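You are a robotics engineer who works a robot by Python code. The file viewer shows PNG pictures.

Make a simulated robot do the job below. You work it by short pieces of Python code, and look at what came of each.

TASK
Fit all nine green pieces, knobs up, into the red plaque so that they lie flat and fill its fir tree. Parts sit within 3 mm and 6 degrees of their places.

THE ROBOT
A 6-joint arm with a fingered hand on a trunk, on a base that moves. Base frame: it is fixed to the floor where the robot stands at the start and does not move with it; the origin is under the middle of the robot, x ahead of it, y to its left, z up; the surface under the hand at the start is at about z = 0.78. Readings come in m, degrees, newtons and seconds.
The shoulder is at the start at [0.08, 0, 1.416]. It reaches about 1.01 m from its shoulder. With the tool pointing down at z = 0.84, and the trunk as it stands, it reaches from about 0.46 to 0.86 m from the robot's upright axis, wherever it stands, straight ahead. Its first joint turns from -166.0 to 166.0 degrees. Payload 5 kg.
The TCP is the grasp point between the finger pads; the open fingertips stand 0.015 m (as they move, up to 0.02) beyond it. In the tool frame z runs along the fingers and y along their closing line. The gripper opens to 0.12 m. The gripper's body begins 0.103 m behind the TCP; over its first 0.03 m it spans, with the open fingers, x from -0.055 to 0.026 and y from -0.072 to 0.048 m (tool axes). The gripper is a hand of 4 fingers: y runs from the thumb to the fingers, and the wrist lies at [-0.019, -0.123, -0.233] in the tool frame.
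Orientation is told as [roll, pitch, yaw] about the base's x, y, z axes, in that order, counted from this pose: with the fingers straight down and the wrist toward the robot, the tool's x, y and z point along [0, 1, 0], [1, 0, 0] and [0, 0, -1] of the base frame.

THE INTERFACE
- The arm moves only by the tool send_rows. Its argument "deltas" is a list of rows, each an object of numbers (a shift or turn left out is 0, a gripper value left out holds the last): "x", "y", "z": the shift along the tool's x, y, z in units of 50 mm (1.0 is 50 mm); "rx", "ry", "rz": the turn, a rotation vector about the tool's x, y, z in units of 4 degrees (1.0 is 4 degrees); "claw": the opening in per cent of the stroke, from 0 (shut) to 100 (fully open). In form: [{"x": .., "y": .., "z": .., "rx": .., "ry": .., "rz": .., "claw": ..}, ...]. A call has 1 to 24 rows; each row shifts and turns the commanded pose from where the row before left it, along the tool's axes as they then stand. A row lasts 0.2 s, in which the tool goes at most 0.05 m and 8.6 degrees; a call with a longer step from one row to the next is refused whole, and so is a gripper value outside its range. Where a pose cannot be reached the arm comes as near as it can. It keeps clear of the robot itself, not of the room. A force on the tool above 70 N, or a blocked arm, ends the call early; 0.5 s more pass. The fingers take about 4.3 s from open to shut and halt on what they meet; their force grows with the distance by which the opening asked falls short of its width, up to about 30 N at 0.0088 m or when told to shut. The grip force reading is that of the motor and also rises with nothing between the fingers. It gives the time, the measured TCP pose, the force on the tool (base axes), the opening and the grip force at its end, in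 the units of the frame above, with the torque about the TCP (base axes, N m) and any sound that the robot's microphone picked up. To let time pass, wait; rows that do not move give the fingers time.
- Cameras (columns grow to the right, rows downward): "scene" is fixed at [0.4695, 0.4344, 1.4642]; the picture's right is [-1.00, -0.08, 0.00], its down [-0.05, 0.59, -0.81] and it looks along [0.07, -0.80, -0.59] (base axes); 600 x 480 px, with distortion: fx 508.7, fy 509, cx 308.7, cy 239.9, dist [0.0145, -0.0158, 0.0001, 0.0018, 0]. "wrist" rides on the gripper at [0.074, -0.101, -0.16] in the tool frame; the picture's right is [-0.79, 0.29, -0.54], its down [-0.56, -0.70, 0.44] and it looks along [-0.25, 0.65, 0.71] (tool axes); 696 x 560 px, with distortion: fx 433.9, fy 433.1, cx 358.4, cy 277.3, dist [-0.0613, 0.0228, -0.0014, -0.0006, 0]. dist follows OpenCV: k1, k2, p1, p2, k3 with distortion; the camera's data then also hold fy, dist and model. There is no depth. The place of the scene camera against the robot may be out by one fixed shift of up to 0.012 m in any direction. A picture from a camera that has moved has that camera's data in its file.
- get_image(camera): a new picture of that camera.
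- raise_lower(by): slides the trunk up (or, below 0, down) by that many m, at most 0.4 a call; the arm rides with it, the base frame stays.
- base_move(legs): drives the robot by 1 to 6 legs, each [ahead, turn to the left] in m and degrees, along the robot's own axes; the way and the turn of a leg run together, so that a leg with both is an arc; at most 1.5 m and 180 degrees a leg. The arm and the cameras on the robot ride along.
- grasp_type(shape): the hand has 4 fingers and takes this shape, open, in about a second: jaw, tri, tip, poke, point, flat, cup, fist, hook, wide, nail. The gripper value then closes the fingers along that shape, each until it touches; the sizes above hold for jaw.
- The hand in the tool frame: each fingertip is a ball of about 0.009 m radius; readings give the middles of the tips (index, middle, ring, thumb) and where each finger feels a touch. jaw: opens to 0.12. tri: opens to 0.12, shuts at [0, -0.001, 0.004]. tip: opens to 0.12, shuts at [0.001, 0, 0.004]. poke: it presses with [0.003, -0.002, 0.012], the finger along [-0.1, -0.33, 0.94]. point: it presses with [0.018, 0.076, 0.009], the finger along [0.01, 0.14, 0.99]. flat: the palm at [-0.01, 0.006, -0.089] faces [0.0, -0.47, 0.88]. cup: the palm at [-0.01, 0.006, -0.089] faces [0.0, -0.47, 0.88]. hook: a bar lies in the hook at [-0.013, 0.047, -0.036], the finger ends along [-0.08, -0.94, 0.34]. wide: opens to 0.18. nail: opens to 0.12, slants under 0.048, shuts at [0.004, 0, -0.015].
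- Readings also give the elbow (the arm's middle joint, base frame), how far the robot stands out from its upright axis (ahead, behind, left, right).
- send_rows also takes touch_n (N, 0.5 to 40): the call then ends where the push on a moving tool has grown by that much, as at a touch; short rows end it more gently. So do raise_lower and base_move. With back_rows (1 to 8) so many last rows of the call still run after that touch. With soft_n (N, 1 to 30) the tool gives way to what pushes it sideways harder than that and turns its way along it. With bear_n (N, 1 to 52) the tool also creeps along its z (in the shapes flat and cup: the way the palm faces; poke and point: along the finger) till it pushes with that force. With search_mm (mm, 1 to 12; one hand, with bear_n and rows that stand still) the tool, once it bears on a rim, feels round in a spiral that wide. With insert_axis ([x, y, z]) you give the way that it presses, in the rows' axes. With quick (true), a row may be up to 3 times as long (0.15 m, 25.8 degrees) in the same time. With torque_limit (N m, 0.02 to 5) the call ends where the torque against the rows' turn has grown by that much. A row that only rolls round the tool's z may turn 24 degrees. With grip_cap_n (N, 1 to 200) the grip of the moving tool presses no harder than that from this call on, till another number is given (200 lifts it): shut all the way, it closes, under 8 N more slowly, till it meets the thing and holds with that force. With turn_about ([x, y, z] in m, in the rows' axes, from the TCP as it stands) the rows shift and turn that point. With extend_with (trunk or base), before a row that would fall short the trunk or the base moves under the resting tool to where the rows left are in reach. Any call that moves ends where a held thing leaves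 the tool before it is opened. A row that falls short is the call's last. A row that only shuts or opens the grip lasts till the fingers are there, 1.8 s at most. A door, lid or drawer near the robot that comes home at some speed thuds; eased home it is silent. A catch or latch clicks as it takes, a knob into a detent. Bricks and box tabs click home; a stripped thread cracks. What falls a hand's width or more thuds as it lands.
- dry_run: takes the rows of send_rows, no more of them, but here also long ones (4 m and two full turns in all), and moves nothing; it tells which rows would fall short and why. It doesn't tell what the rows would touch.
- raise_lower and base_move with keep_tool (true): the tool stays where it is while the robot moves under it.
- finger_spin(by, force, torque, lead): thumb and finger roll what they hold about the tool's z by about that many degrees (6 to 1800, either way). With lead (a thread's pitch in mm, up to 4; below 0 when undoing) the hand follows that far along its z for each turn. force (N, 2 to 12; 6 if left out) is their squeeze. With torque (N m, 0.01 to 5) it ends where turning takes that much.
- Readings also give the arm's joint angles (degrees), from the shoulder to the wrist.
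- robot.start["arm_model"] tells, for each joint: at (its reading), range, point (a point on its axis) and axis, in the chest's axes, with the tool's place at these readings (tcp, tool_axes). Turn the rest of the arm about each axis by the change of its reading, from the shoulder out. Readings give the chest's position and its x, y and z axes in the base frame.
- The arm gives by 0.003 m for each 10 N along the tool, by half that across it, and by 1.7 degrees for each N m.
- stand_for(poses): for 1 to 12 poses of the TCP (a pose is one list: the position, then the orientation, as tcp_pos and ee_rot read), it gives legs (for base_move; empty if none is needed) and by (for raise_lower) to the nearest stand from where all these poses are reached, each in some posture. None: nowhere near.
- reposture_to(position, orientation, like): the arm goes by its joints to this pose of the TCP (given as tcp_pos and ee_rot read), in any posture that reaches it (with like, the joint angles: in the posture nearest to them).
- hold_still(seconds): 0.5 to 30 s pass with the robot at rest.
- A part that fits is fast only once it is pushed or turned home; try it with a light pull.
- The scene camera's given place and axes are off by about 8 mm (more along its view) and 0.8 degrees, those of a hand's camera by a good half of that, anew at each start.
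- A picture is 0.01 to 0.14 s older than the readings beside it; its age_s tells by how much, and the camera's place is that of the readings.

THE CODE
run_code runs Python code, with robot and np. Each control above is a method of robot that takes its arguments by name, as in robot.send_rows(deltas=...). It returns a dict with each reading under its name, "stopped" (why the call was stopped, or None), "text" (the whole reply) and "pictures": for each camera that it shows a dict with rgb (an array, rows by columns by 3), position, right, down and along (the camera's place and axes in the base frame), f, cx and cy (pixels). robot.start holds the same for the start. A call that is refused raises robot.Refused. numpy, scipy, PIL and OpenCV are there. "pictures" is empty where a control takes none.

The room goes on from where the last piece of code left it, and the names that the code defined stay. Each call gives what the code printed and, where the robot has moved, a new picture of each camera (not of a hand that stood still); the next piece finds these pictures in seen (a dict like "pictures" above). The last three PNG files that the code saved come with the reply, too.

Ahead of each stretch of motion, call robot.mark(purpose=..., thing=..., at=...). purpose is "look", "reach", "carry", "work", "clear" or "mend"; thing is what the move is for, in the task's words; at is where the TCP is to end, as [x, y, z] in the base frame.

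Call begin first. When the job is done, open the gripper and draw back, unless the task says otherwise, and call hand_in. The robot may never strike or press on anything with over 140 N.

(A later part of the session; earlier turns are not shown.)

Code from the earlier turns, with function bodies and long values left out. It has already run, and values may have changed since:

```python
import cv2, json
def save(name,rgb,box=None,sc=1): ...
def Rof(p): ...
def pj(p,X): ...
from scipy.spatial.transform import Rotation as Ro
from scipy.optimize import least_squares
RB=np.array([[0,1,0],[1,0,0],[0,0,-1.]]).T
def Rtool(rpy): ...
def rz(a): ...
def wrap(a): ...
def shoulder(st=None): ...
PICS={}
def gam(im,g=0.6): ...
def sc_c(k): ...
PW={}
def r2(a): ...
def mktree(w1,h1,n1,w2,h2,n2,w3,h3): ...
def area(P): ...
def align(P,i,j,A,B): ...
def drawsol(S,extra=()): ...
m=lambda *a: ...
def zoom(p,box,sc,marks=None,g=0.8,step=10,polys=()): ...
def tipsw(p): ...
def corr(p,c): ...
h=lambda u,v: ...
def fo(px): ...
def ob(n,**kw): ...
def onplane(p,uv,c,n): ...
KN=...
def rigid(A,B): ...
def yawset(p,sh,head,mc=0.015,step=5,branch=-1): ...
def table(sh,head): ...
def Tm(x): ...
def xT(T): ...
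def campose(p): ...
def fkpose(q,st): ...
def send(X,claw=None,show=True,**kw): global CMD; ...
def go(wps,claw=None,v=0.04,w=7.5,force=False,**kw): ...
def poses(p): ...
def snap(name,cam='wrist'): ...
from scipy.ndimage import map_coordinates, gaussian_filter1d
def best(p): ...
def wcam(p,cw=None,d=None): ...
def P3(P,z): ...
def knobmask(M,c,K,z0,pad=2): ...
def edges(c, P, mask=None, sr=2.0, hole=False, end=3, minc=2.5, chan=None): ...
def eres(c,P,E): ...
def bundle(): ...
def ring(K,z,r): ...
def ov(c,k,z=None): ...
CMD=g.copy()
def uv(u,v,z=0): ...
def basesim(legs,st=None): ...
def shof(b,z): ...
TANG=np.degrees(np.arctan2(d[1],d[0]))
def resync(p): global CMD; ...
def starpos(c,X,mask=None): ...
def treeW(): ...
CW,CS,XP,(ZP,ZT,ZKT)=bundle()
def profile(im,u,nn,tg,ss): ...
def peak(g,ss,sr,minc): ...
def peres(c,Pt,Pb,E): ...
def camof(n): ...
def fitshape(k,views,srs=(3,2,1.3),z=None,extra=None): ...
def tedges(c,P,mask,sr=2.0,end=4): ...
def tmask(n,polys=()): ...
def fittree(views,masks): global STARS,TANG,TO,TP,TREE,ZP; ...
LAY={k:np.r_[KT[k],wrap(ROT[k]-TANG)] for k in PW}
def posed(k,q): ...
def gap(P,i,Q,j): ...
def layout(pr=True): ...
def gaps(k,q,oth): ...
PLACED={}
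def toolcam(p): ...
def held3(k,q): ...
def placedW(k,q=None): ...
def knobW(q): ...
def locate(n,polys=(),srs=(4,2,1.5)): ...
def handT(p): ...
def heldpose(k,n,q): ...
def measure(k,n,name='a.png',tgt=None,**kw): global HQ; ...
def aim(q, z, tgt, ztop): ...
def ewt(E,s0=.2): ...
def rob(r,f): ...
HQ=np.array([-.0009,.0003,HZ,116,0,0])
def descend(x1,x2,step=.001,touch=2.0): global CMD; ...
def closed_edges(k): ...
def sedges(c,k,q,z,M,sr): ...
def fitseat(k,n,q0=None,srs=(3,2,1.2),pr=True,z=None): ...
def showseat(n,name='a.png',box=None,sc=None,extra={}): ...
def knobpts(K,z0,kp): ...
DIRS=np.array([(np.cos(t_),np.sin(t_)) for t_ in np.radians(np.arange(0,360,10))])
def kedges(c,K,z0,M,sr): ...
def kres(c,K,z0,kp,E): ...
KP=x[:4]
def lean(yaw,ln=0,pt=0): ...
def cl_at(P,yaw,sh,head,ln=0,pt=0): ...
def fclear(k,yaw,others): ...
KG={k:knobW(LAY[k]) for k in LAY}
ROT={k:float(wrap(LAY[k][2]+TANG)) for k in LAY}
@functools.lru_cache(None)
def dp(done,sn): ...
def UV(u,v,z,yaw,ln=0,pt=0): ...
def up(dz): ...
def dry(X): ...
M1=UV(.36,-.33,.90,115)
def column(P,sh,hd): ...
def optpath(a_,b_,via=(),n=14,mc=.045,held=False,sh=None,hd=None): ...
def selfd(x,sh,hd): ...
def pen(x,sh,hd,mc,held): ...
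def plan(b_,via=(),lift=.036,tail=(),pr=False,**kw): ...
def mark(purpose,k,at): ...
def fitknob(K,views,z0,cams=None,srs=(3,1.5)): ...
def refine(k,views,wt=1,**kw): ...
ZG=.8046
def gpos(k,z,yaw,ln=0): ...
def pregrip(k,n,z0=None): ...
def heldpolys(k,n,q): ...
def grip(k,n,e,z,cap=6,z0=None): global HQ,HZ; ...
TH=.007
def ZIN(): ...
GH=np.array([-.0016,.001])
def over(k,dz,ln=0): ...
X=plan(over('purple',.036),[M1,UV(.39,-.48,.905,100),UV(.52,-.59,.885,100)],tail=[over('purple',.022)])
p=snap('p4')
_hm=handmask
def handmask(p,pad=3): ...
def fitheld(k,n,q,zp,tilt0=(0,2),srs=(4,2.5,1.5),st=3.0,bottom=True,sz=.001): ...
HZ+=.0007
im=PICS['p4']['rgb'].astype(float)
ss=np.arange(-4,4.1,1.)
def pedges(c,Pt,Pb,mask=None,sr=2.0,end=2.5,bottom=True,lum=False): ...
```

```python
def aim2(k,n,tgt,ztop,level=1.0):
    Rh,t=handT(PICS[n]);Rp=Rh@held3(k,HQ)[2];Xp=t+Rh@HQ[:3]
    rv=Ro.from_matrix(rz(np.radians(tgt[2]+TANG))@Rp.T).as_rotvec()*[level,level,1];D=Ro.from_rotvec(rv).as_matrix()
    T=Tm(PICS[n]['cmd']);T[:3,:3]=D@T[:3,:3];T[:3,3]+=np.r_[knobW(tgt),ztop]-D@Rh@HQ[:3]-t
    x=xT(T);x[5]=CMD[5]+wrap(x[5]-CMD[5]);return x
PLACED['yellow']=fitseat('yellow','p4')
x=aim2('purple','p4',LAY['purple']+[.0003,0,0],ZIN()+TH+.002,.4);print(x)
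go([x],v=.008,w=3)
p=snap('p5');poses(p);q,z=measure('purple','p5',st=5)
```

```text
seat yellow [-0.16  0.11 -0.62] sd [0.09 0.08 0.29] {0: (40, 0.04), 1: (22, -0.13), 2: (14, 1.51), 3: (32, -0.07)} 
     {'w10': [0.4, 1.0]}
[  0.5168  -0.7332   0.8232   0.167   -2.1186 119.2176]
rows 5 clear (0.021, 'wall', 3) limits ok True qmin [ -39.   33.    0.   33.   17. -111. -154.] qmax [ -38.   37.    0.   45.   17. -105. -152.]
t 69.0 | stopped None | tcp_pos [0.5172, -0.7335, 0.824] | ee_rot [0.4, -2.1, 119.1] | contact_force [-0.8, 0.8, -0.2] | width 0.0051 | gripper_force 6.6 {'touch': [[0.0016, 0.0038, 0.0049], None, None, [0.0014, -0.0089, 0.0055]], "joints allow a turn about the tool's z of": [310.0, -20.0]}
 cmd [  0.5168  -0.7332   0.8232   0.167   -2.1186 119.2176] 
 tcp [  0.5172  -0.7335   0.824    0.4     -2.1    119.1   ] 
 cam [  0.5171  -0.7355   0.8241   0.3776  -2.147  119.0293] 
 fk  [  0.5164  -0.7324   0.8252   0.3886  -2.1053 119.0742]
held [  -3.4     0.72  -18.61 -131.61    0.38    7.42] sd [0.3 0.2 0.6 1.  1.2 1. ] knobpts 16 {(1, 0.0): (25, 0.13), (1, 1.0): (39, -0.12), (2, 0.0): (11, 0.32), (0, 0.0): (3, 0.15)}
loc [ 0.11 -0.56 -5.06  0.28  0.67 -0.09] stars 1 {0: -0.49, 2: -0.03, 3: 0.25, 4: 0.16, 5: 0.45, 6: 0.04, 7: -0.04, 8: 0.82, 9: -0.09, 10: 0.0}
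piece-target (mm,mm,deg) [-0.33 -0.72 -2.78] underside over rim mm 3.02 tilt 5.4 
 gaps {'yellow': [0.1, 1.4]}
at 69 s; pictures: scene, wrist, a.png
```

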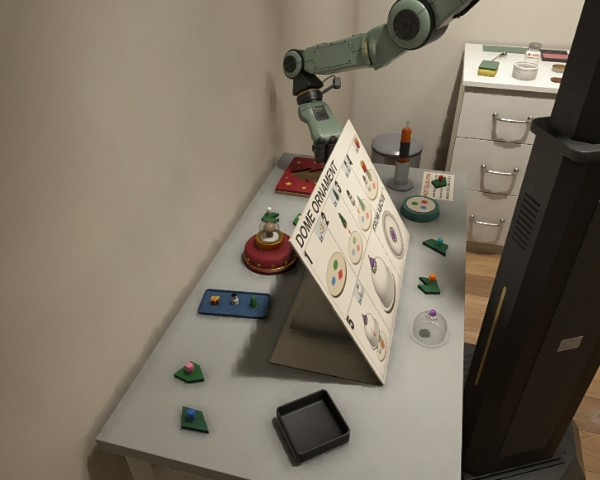

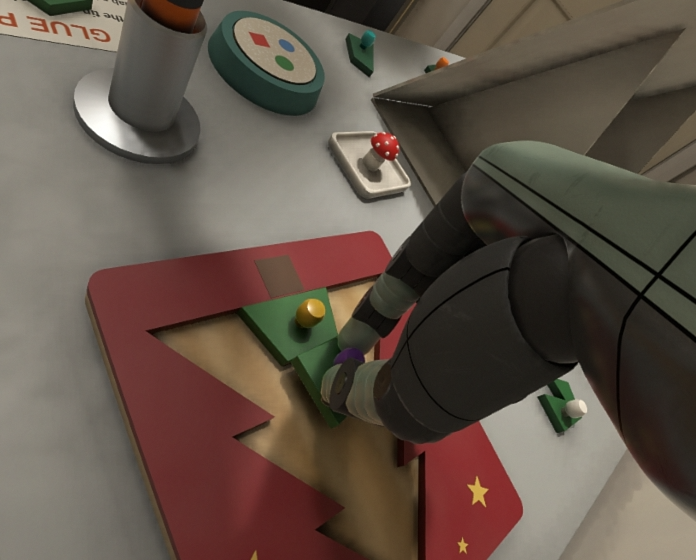

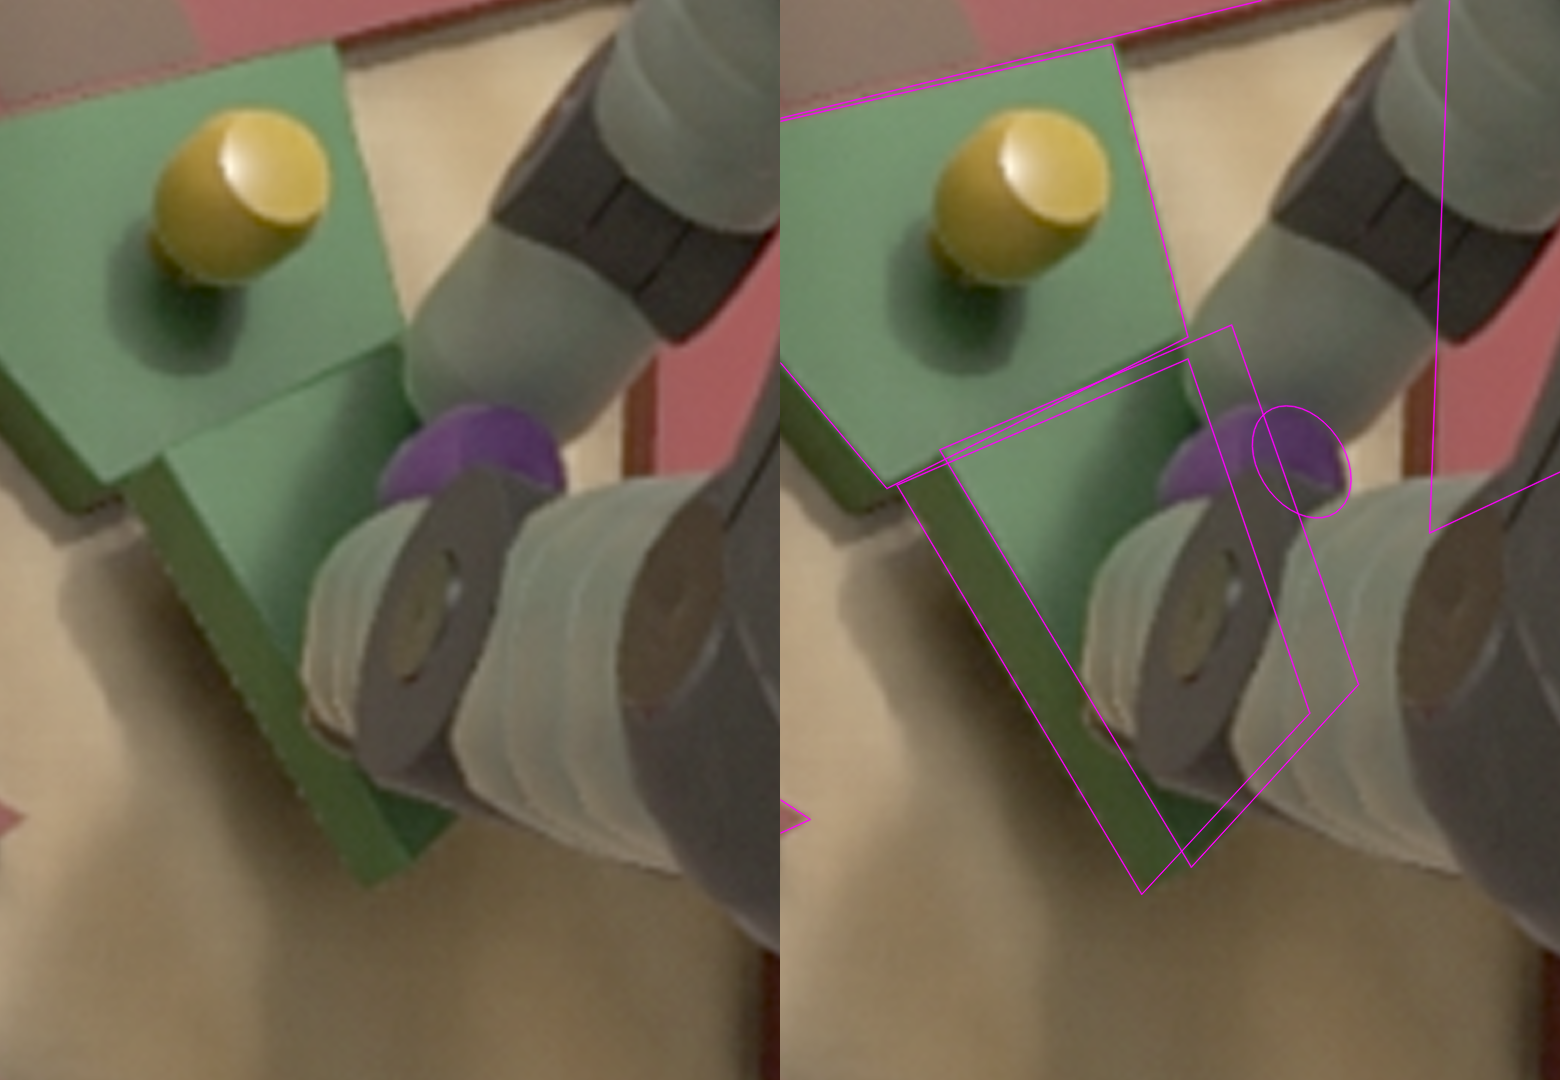

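```python
def ewt(E,s0=.2):
    w=np.ones(len(E))
    for i,l in set(map(tuple,E[:,[0,3]].tolist())):
        m_=(E[:,0]==i)&(E[:,3]==l);w[m_]=1/np.sqrt(.3**2+(s0 if l==0 else .9)**2*m_.sum()/2)
    return w
def fitheld(k,n,q,zp,tilt0=(0,2),srs=(4,2.5,1.5),st=4.0,bottom=True,sz=.0008,pts=()):
    p=PICS[n];c=toolcam(p);q=np.array(q,float);KPT=knobpts([0,0],0,KP);M0=handmask(p,1)
    for sr in srs:
        Pt,Pb,R=held3(k,q);u=pj(c,KPT@R.T+q[:3]);M=M0.copy();hull=cv2.convexHull(np.vstack([u,pj(c,ring([0,0],0,.006)@R.T+q[:3])]).round().astype(np.int32));cv2.fillPoly(M,[hull],1);cv2.polylines(M,[hull],True,1,5)
        E=pedges(c,Pt,Pb,M,sr,bottom=bottom);w=ewt(E);ck=dict(c,position=(c['position']-q[:3])@R);ck['right'],ck['down'],ck['along']=Rof(c)@R
        Mk=np.ones_like(M);Mk[:360]=0;EK=kedges(ck,[0,0],0,Mk,min(sr+1,3))
        def res(x,pr=False):
            Pt,Pb,R=held3(k,x);kc=x[:3]+R@[0,0,.012]
            rk=(pj(c,KPT@R.T+x[:3])@DIRS[EK[:,0].astype(int)].T).max(0)-EK[:,1]
            if pr: return rk
            return np.concatenate([rob(peres(c,Pt,Pb,E),sr/3)*w,rob(rk,1.5)/.6,[(kc[2]-.012-zp)/sz],(x[4:]-tilt0)/st,(kc[:2]-GH)/[.0015,.001]]+[(pj(c,(Pb if l else Pt)[i])[0]-u_)/.4 for i,l,u_ in pts])
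        o=least_squares(res,q,x_scale=[.001]*3+[1]*3);q=o.x
    Pt,Pb,R=held3(k,q);r_=peres(c,Pt,Pb,E)/E[:,4];sc=np.array([1000]*3+[1]*3)
    print('held',(q*sc).round(2),'sd',(np.sqrt(np.diag(np.linalg.inv(o.jac.T@o.jac)))*sc).round(1),'knob',len(EK),res(q,True).std().round(2),{(int(i),l):(int(m_.sum()),round(float(np.median(r_[m_])),2)) for i,l in set(map(tuple,E[:,[0,3]].tolist())) for m_ in [(E[:,0]==i)&(E[:,3]==l)]})
    return q
for n in ('p3','p4'): fitheld('purple',n,[-.003,.001,HZ,-130,0,2],HZ)
HQ=np.array([-.003,.001,HZ,-131,0,2]);q,z=measure('purple','p5')
```

```text
held [  -2.46    0.91  -17.53 -130.25   -0.12    0.04] sd [0.3 0.2 0.6 0.5 1.3 1.5] knob 15 0.24 {(1, 0.0): (24, 0.01), (1, 1.0): (38, -0.67), (2, 0.0): (19, -0.1), (0, 0.0): (2, -0.05)}
held [  -3.62    0.08  -17.9  -129.23   -2.14    2.29] sd [0.3 0.2 0.6 0.5 1.4 1.6] knob 14 0.33 {(1, 0.0): (23, 0.04), (1, 1.0): (38, -0.86), (2, 0.0): (19, -0.03), (0, 0.0): (3, 0.05)}
held [  -2.73    0.15  -18.08 -132.09   -3.84    2.73] sd [0.3 0.2 0.6 0.7 1.3 1.5] knob 17 0.26 {(1, 0.0): (24, 0.01), (1, 1.0): (38, -1.71), (2, 0.0): (11, 0.15), (0, 0.0): (3, 0.17)}
loc [ 0.11 -0.56 -5.06  0.28  0.67 -0.09] stars 1 {0: -0.49, 2: -0.03, 3: 0.25, 4: 0.16, 5: 0.45, 6: 0.04, 7: -0.04, 8: 0.82, 9: -0.09, 10: 0.0}
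piece-target (mm,mm,deg) [-0.3   0.14 -3.22] underside over rim mm 3.57 tilt 3.6 
 gaps {'yellow': [0.1, 1.7]}
at 69 s; pictures: a.png
```

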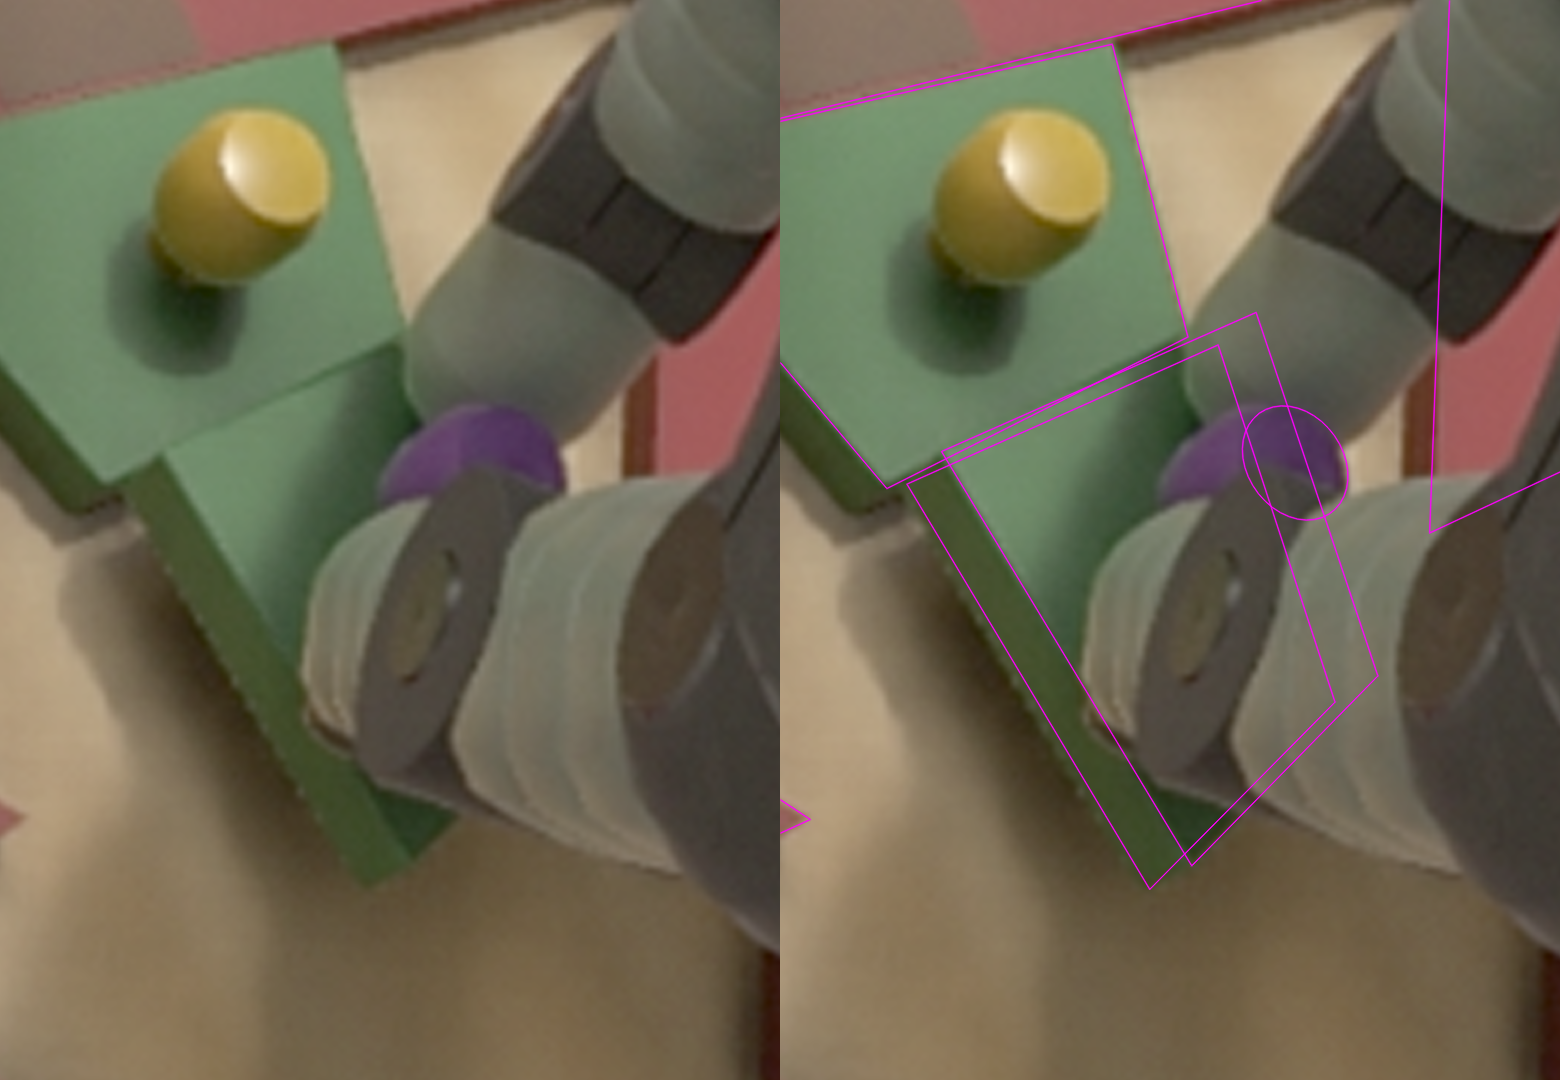

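```python
tg=LAY['purple']+[.0006,0,0]
descend(aim2('purple','p5',tg,ZIN()+TH+.0015,0),aim2('purple','p5',tg-[.0004,0,0],ZIN()-.0015,0))
p=snap('p6');poses(p);locate('p6',heldpolys('purple','p6',HQ)[:2]);q=fitseat('purple','p6');fitseat('yellow','p6');showseat('p6',extra={'purple':q})
```

```text
t 71.9 | stopped stopped in row 11: the force on the tool changed by as much as was asked; the commanded pose now lies on the row's line, as far along as the tool got | tcp_pos [0.5188, -0.7343, 0.8145] | ee_rot [0.3, -2.0, 122.1] | contact_force [0.1, 0.7, 0.3] | width 0.0054 | gripper_force 6.2 {'touch': [[0.0019, 0.004, 0.0047], None, None, [0.0012, -0.0077, 0.004]], "joints allow a turn about the tool's z of": [320.0, -20.0], 'stopped in row 11': "the force on the tool changed by as much as was asked; the commanded pose now lies on the row's line, as far along as the tool got"}
 cmd [  0.5172  -0.7335   0.8135   0.167   -2.1186 122.4413] 
 tcp [  0.5188  -0.7343   0.8145   0.3     -2.     122.1   ] 
 cam [  0.5176  -0.7348   0.8136   0.2821  -2.0814 122.3112] 
 fk  [  0.5173  -0.7327   0.8151   0.2985  -2.0687 122.3079]
loc [ 0.3  -0.86 -4.25  0.84  0.55 -0.11] stars 1 {2: -0.25, 3: 0.19, 4: 0.07, 5: 0.34, 6: 0.1, 7: -0.07, 8: 0.65, 9: -0.04, 10: 0.04}
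seat purple [ 0.23 -0.09  0.73] sd [0.09 0.1  0.43] {0: (2, -0.14), 1: (21, 0.0), 2: (18, -0.05)} 
     {'yellow': [1.7, 0.9]}
seat yellow [-0.24  0.26 -0.66] sd [0.1  0.09 0.29] {0: (39, -0.1), 1: (11, -0.3), 2: (8, 1.79), 3: (35, -0.16)} 
     {'w10': [0.3, 0.9]}
at 72 s; pictures: scene, wrist, a.png
```

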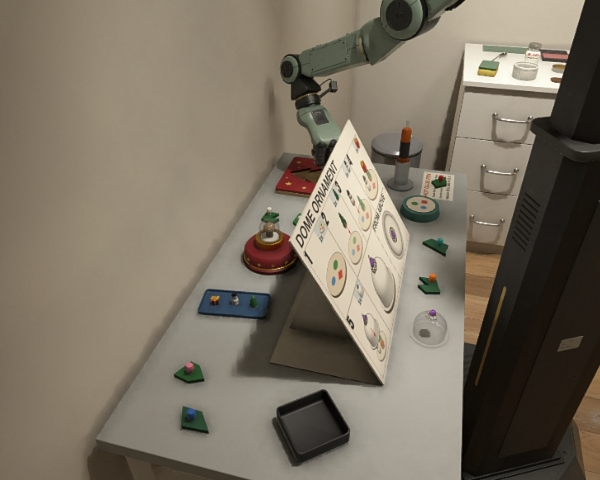

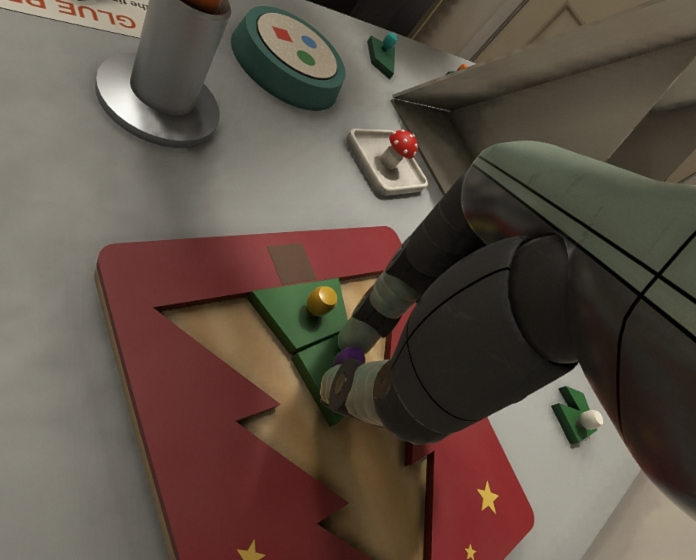

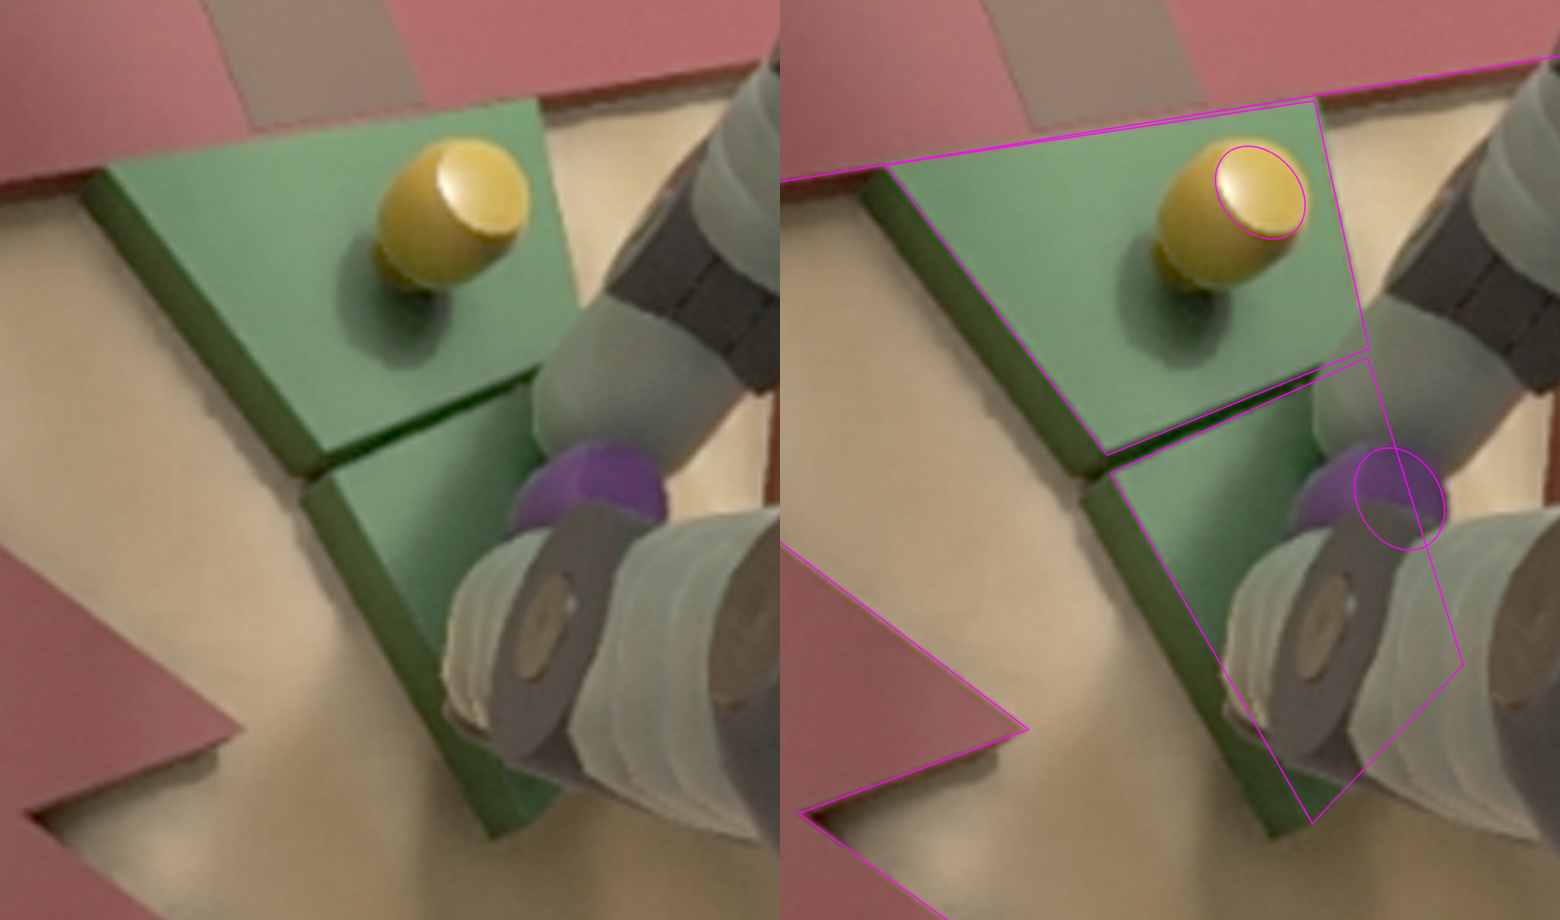

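```python
def release(k,n,claw=17):
    mark('clear',k,up(.036));r=send([CMD],claw=claw)
    p=snap(n);locate(n,heldpolys(k,n,HQ)[:1]);PLACED[k]=fitseat(k,n,PLACED.get(k,LAY[k]));showseat(n)
release('purple','p7')
def options(k,ys,ln=0):
    sh,hd=shoulder()
    for y_ in ys:
        a_=np.r_[KN[k],.8046,ln,0,y_-ROT[k]];b_=np.r_[KG[k],.814,ln,0,y_]
        def f(x):
            c=cl_at(x[:3],x[5],sh,hd,ln)
            return (round(c[0],3),c[1],*[np.round(v,3).tolist() for v in selfd(x,sh,hd)]) if c[0]>-1 else None
        print('place',y_,'fing',round(fclear(k,y_,PLACED)*1000,1),f(b_),'| pick',round(float(wrap(a_[5]))),f(a_))
options('orange',range(-30,30,10))
```

```text
t 73.4 | stopped None | tcp_pos [0.5185, -0.7339, 0.8144] | ee_rot [0.3, -2.0, 122.1] | contact_force [0.2, 0.2, 0.5] | width 0.0189 | gripper_force 0.1 {'mean force': [-0.03, -0.11, 0.26], "joints allow a turn about the tool's z of": [320.0, -20.0]}
loc [-0.4  -1.04 -3.36  0.67  0.79 -0.19] stars 1 {0: -0.34, 2: -0.13, 3: 0.2, 4: 0.12, 5: 0.3, 6: 0.12, 7: -0.02, 8: 0.52, 9: -0.11, 10: 0.01}
seat purple [ 0.24  0.26 -0.19] sd [0.09 0.1  0.53] {1: (18, -0.01), 2: (22, -0.01)} 
     {'yellow': [1.5, 1.2]}
place -30 fing 2.8 (0.041, 'glue', [-36.0, -5.0, 0.0, 93.0, 5.0, -51.0, -8.0], 0.194, 0.116) | pick 68 (0.034, 'card', [-89.0, -30.0, 0.0, 110.0, 33.0, -59.0, -63.0], 0.193, 0.101)
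place -20 fing 6.1 (0.034, 'glue', [-33.0, -4.0, 0.0, 91.0, 15.0, -53.0, -25.0], 0.202, 0.115) | pick 78 (0.037, 'card', [-86.0, -27.0, 0.0, 108.0, 36.0, -68.0, -74.0], 0.182, 0.091)
place -10 fing 9.9 (0.032, 'glue', [-30.0, -2.0, 0.0, 90.0, 23.0, -57.0, -39.0], 0.213, 0.109) | pick 88 (0.041, 'card', [-85.0, -24.0, 0.0, 107.0, 37.0, -75.0, -83.0], 0.179, 0.082)
place 0 fing 10.8 (0.033, 'glue', [-28.0, 1.0, 0.0, 87.0, 29.0, -63.0, -52.0], 0.228, 0.101) | pick 98 (0.038, 'card', [-85.0, -21.0, 0.0, 105.0, 37.0, -82.0, -90.0], 0.18, 0.075)
place 10 fing 7.8 (0.034, 'glue', [-26.0, 3.0, 0.0, 84.0, 33.0, -68.0, -64.0], 0.245, 0.092) | pick 108 (0.035, 'card', [-86.0, -18.0, 0.0, 103.0, 37.0, -88.0, -97.0], 0.183, 0.071)
place 20 fing 4.5 (0.023, 'glue', [-25.0, 6.0, 0.0, 80.0, 35.0, -74.0, -74.0], 0.265, 0.083) | pick 118 (0.032, 'card', [-87.0, -15.0, 0.0, 101.0, 36.0, -94.0, -103.0], 0.187, 0.071)
at 73 s; pictures: scene, wrist, a.png
```

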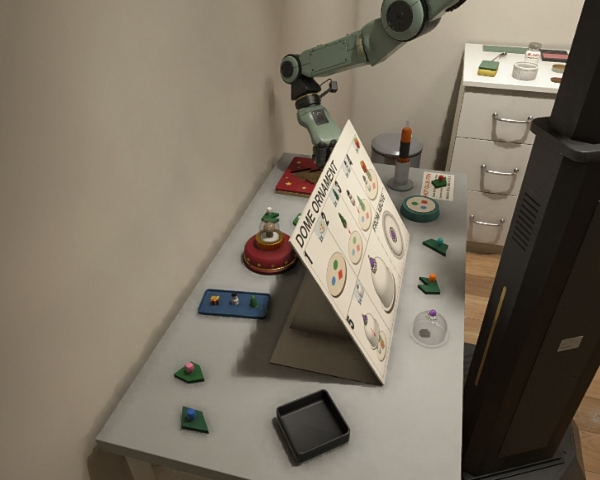

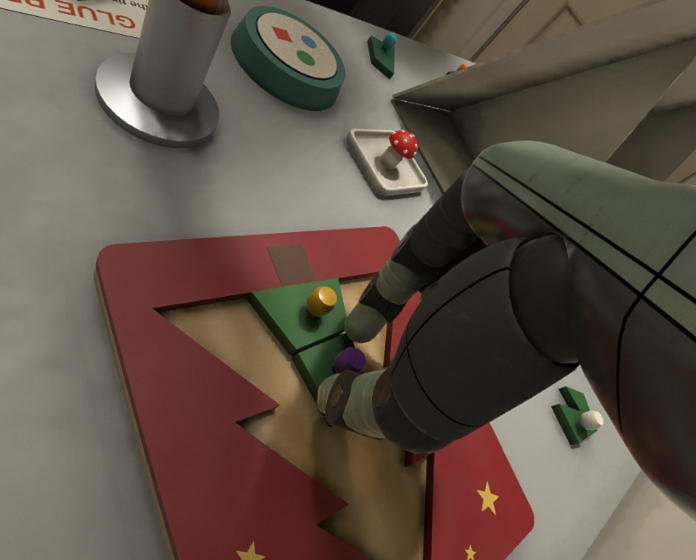

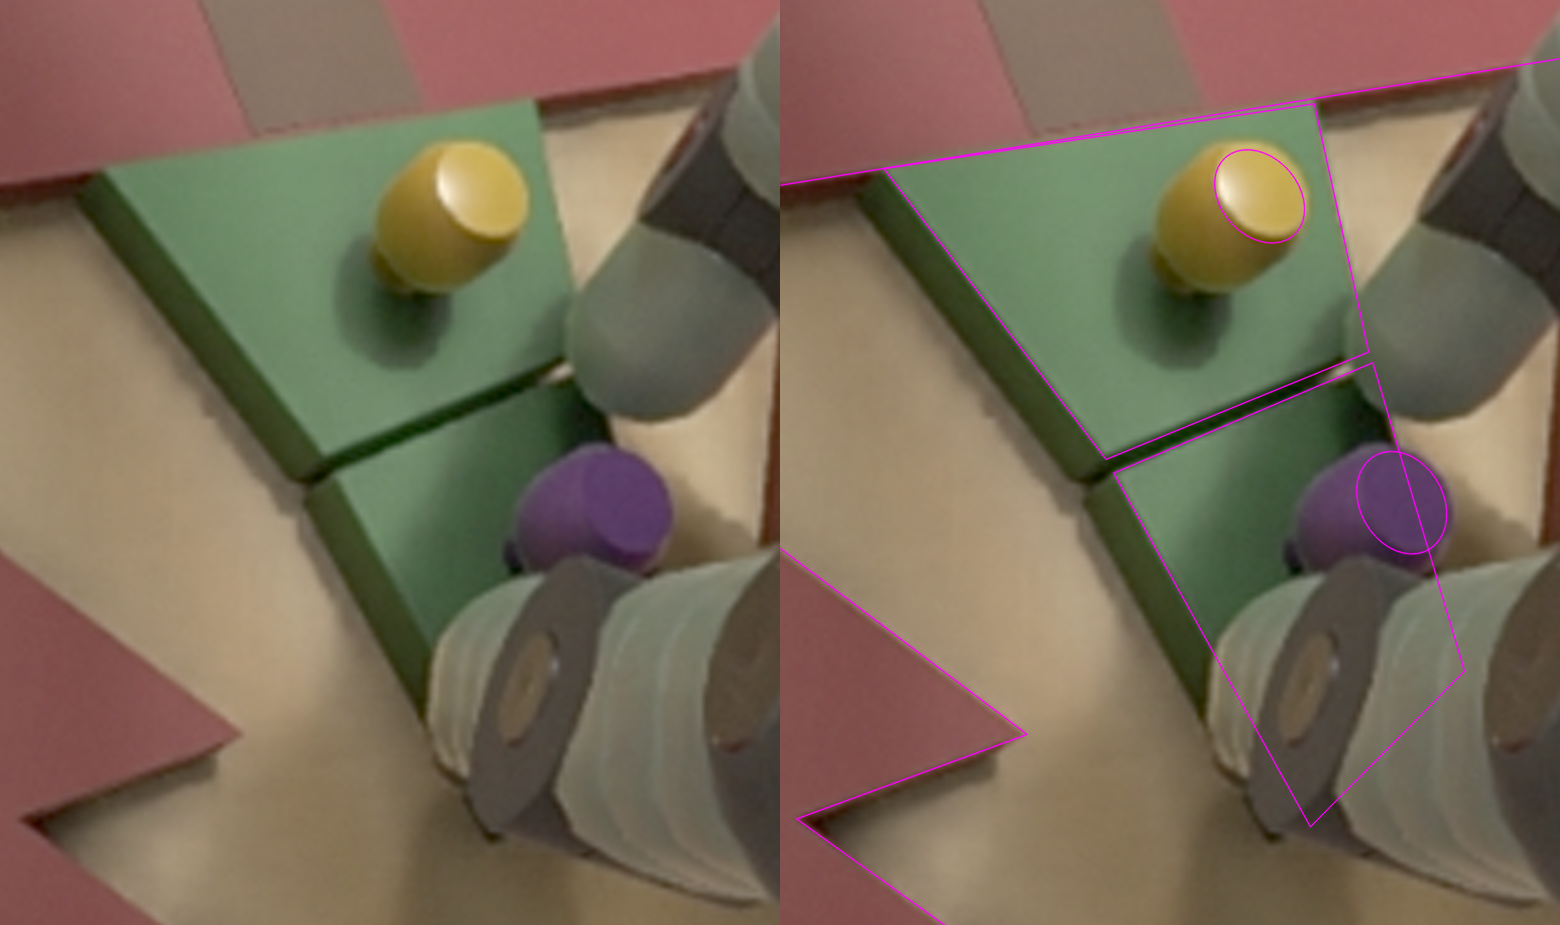

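```python
X=plan(gpos('orange',.885,100),[UV(.52,-.59,.885,100),UV(.39,-.48,.9,100)])
mark('reach','orange',[*KN['orange'],.8046])
send(X,claw=20);p=snap('o1');poses(p)
c_=wcam(p);save('a.png',zoom(p,(0,320,380,560),4,None,.6,20,polys=[pj(c_,P3(PW[k],ZT)) for k in ('orange','teal')]+[pj(c_,ring(KN['orange'],ZT+.018,.0047))]))
```

```text
rows 20 clear (0.016, 'wall', 0) limits ok True qmin [ -85.  -24.    0.   30.    4. -112. -157.] qmax [-39.  38.   0. 125.  37. -94. -83.]
every row is in reach
clr [15, 15, 15, 26, 48, 82, 84, 67, 58, 42, 40, 41, 45, 53, 49, 56, 62, 69, 74, 76] cam 0.052
t 77.9 | stopped None | tcp_pos [0.2957, -0.3438, 0.8872] | ee_rot [0.2, 0.4, 100.2] | contact_force [0.1, -0.6, 0.1] | width 0.0242 | gripper_force 0.1 {"joints allow a turn about the tool's z of": [50.0, -40.0]}
 cmd [  0.2971  -0.3445   0.885   -0.       0.     100.    ] 
 tcp [  0.2957  -0.3438   0.8872   0.2      0.4    100.2   ] 
 cam [  0.2953  -0.3443   0.8871   0.2988   0.3332 100.1078] 
 fk  [  0.2944  -0.3433   0.8877   0.281    0.3485 100.1474]
at 78 s; pictures: scene, wrist, a.png
```

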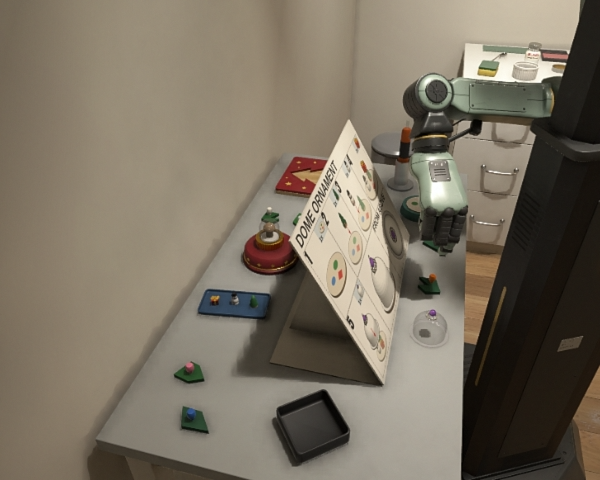

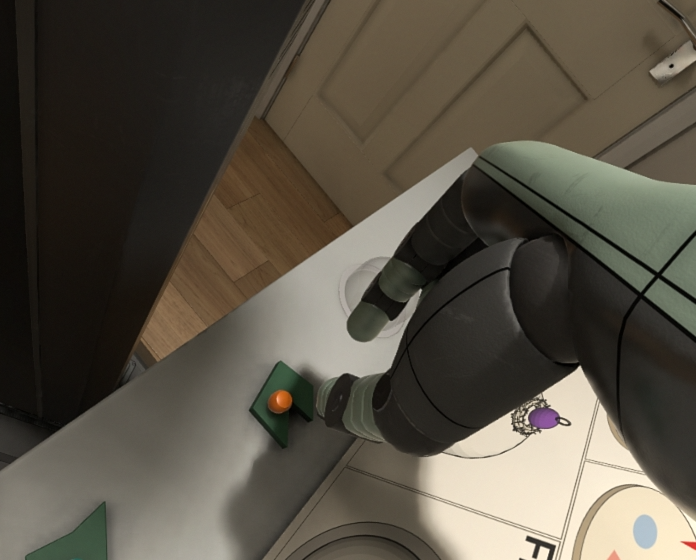

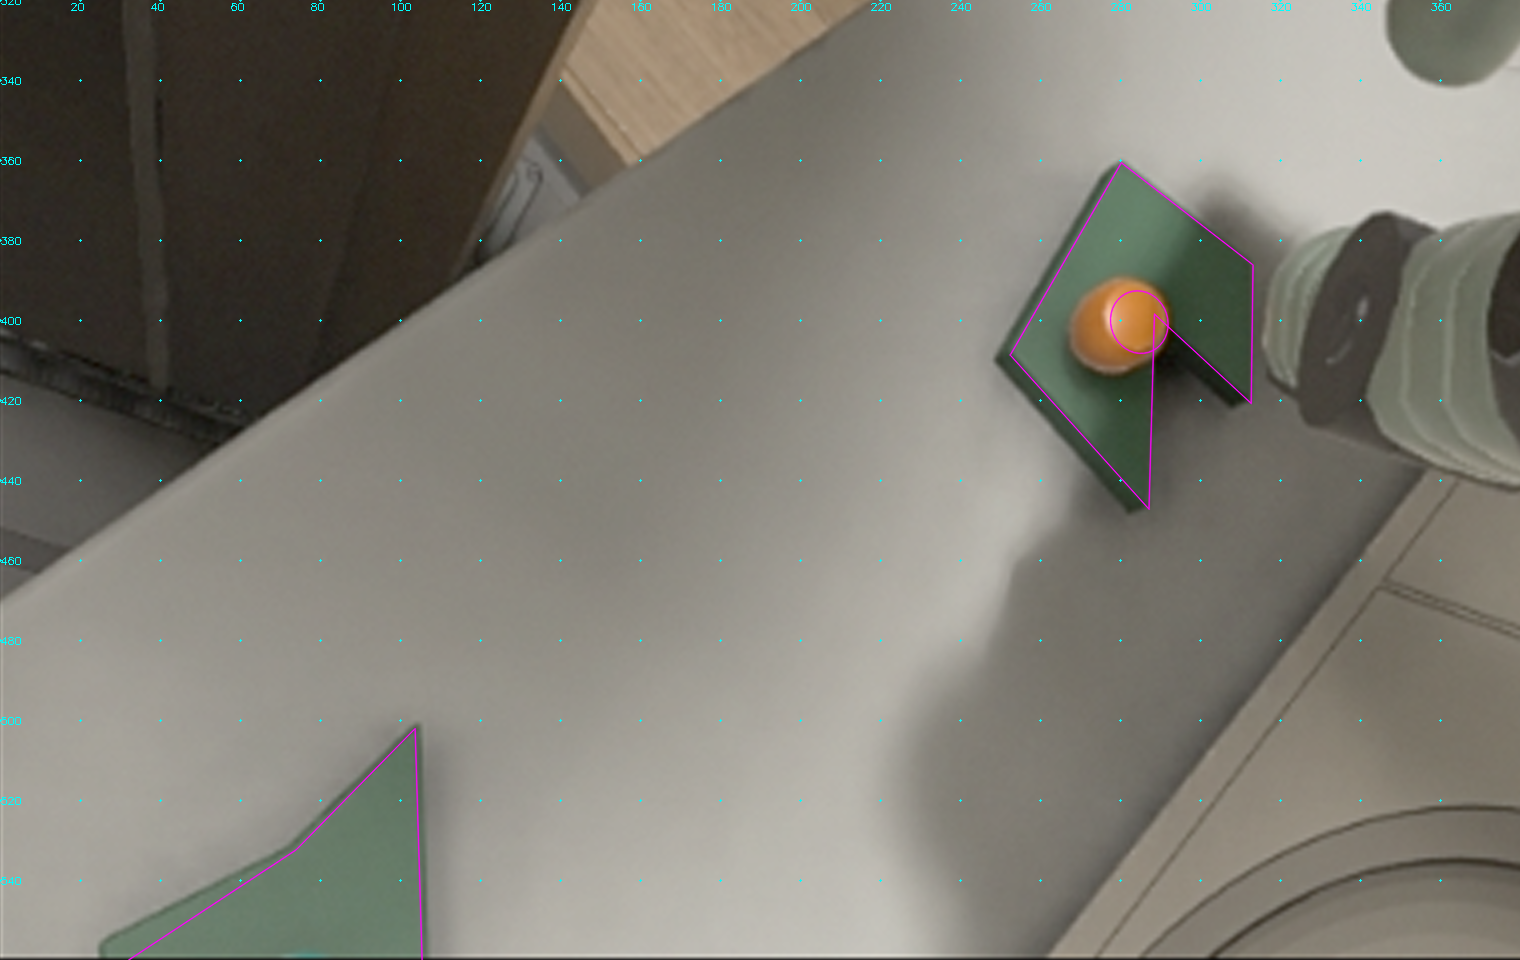

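```python
def best(p):
    L=np.array([p['pose'],campose(p)]+([p['fk']] if 'fk' in p else []));L[:,5]=L[0,5]+wrap(L[:,5]-L[0,5]);return L.mean(0)
def soft_sync(p,f=.6):
    global CMD
    d=best(p)-CMD;d[5]=wrap(d[5]);CMD=CMD+f*d;p['cmd']=CMD.copy()
p.pop('best');soft_sync(p)
save('b.png',refine('orange',['w0','o1']))
go([gpos('orange',ZG+.001,100)],claw=18,v=.016)
e,z=pregrip('orange','o2');poses(PICS['o2'])
```

```text
orange n [102, 124] rms [0.13, 0.12] off [[0.5, -0.3], [-0.5, 0.3]] 
   len [23.7 21.8 30.4 33.4 37.7 28.5] ang [120.   55.3 305.6  46.8 104.8  87.6]
knob [ 0.2952 -0.3453] n [36] res 0.14
wall gap, piece gap [0.9334 0.8544]
orange [  0.0451  -0.0271 -87.4328] {'w7': [1.0, 0.9], 'w8': [1.1, 0.7], 'w9': [1.0, 0.7], 'grey': [0.9, 0.8], 'blue': [0.7, 1.0], 'purple': [0.7, 1.0]}
rows 8 clear (0.039, 'card', 7) limits ok True qmin [-86. -22.   0. 105.  37. -93. -91.] qmax [-86. -21.   0. 118.  37. -83. -83.]
t 80.0 | stopped None | tcp_pos [0.2986, -0.3444, 0.8041] | ee_rot [-0.3, -0.4, 100.0] | contact_force [0.9, 0.0, 0.4] | width 0.0206 | gripper_force 0.1 {"joints allow a turn about the tool's z of": [50.0, -70.0]}
knob [ 0.2954 -0.3462] n [19] res 0.15
knob off the pinch point (fwd,left) mm [-0.6  1.1] tcp z 0.8049 [[0.0007, 0.0201, 0.0047], [0.0004, -0.02, 0.0034]]
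 cmd [  0.2959  -0.3436   0.8056   0.       0.     100.    ] 
 tcp [  0.2986  -0.3444   0.8041  -0.3     -0.4    100.    ] 
 cam [  0.2967  -0.3439   0.8046  -0.2362  -0.2293 100.1707] 
 fk  [  0.2959  -0.3426   0.806   -0.2096  -0.2586 100.1404]
at 80 s; pictures: scene, wrist, b.png, a.png
```

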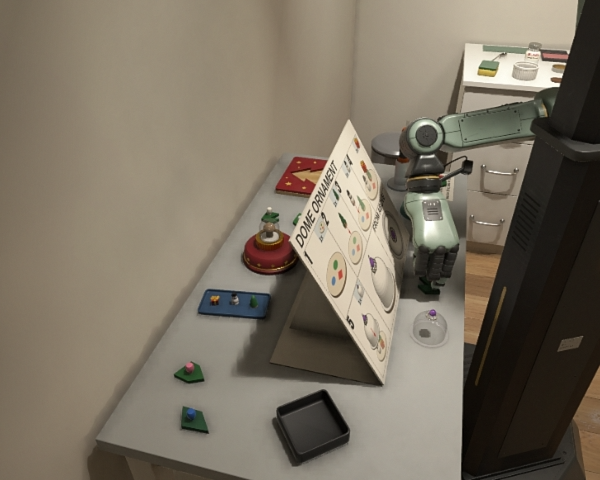

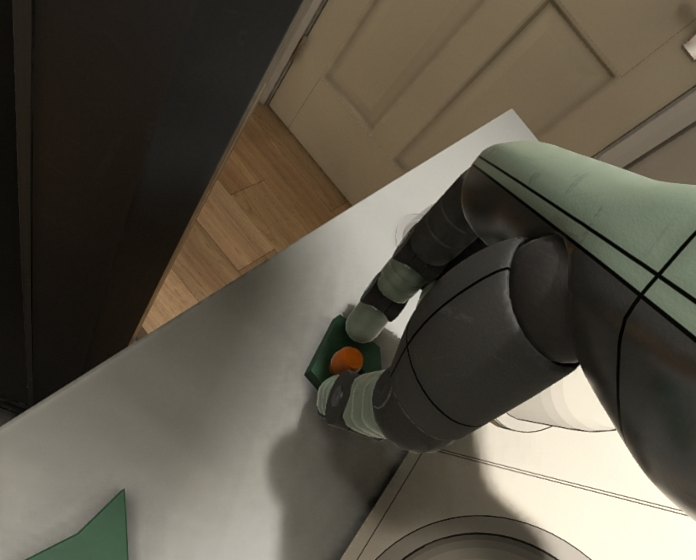

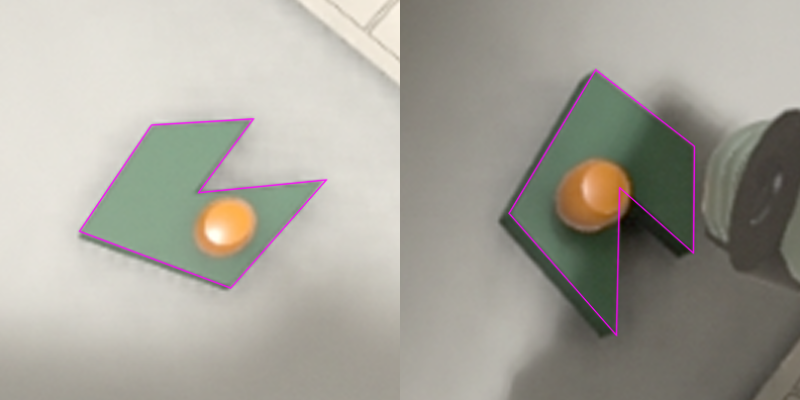

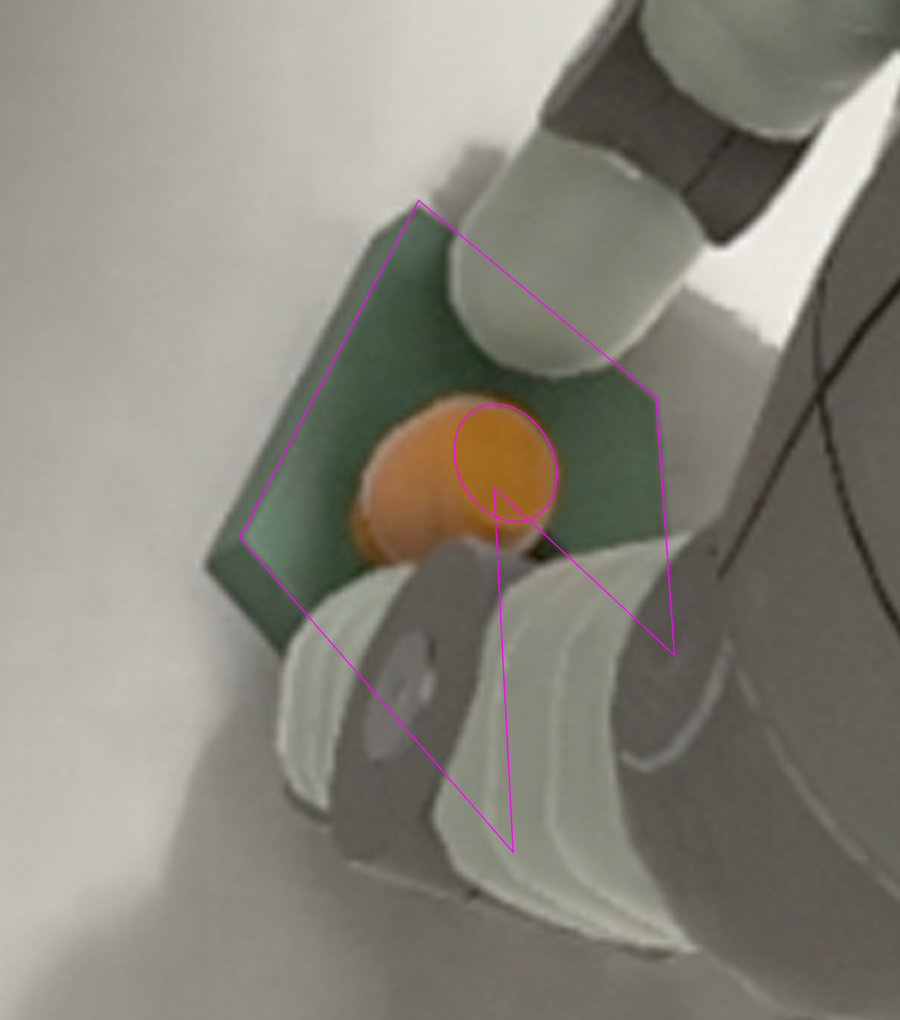

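```python
def grip(k,n,e,z,cap=6,z0=None,tilt0=(0,0)):
    global HZ,HQ
    z0=ZT if z0 is None else z0
    x=CMD.copy();x[:2]+=e;x[2]+=ZG+z0-ZT-z
    r=send([x,x],claw=[None,0],grip_cap_n=cap) if np.abs(x-CMD).max()>.0005 else send([CMD],claw=0,grip_cap_n=cap)
    p=snap(n);b=best(p);HZ=z0-b[2]+.0003;print(p['tips'][[0,3]].tolist(),HZ)
    HQ=fitheld(k,n,[GH[0],GH[1]+.012*np.sin(np.radians(tilt0[0])),HZ,-b[5],*tilt0],HZ,tilt0,srs=(6,4,2.5,1.5),st=1.5)
    save('a.png',zoom(p,(270,280,420,450),6,None,.55,0,polys=heldpolys(k,n,HQ)))
grip('orange','o3',e,z)
```

```text
t 81.5 | stopped None | tcp_pos [0.2956, -0.3451, 0.8045] | ee_rot [-0.4, -0.4, 100.0] | contact_force [-0.2, 0.3, 0.5] | width 0.0095 | gripper_force 5.7 {'touch': [[0.0007, 0.0079, 0.0046], None, None, [-0.0004, -0.0054, 0.004]], "joints allow a turn about the tool's z of": [50.0, -70.0]}
[[0.0014, 0.0141, 0.0052], [0.0003, -0.0133, 0.0036]] -0.0177574484695013
held [ -2.88   0.27 -17.92 -96.77  -0.64  -4.26] sd [0.4 0.3 0.7 0.7 0.8 0.8] knob 10 1.83 {(4, 0.0): (29, -0.0), (0, 0.0): (6, -0.1), (3, 0.0): (3, 0.13), (5, 0.0): (1, -3.3), (4, 1.0): (31, -0.77)}
at 81 s; pictures: scene, wrist, a.png
```

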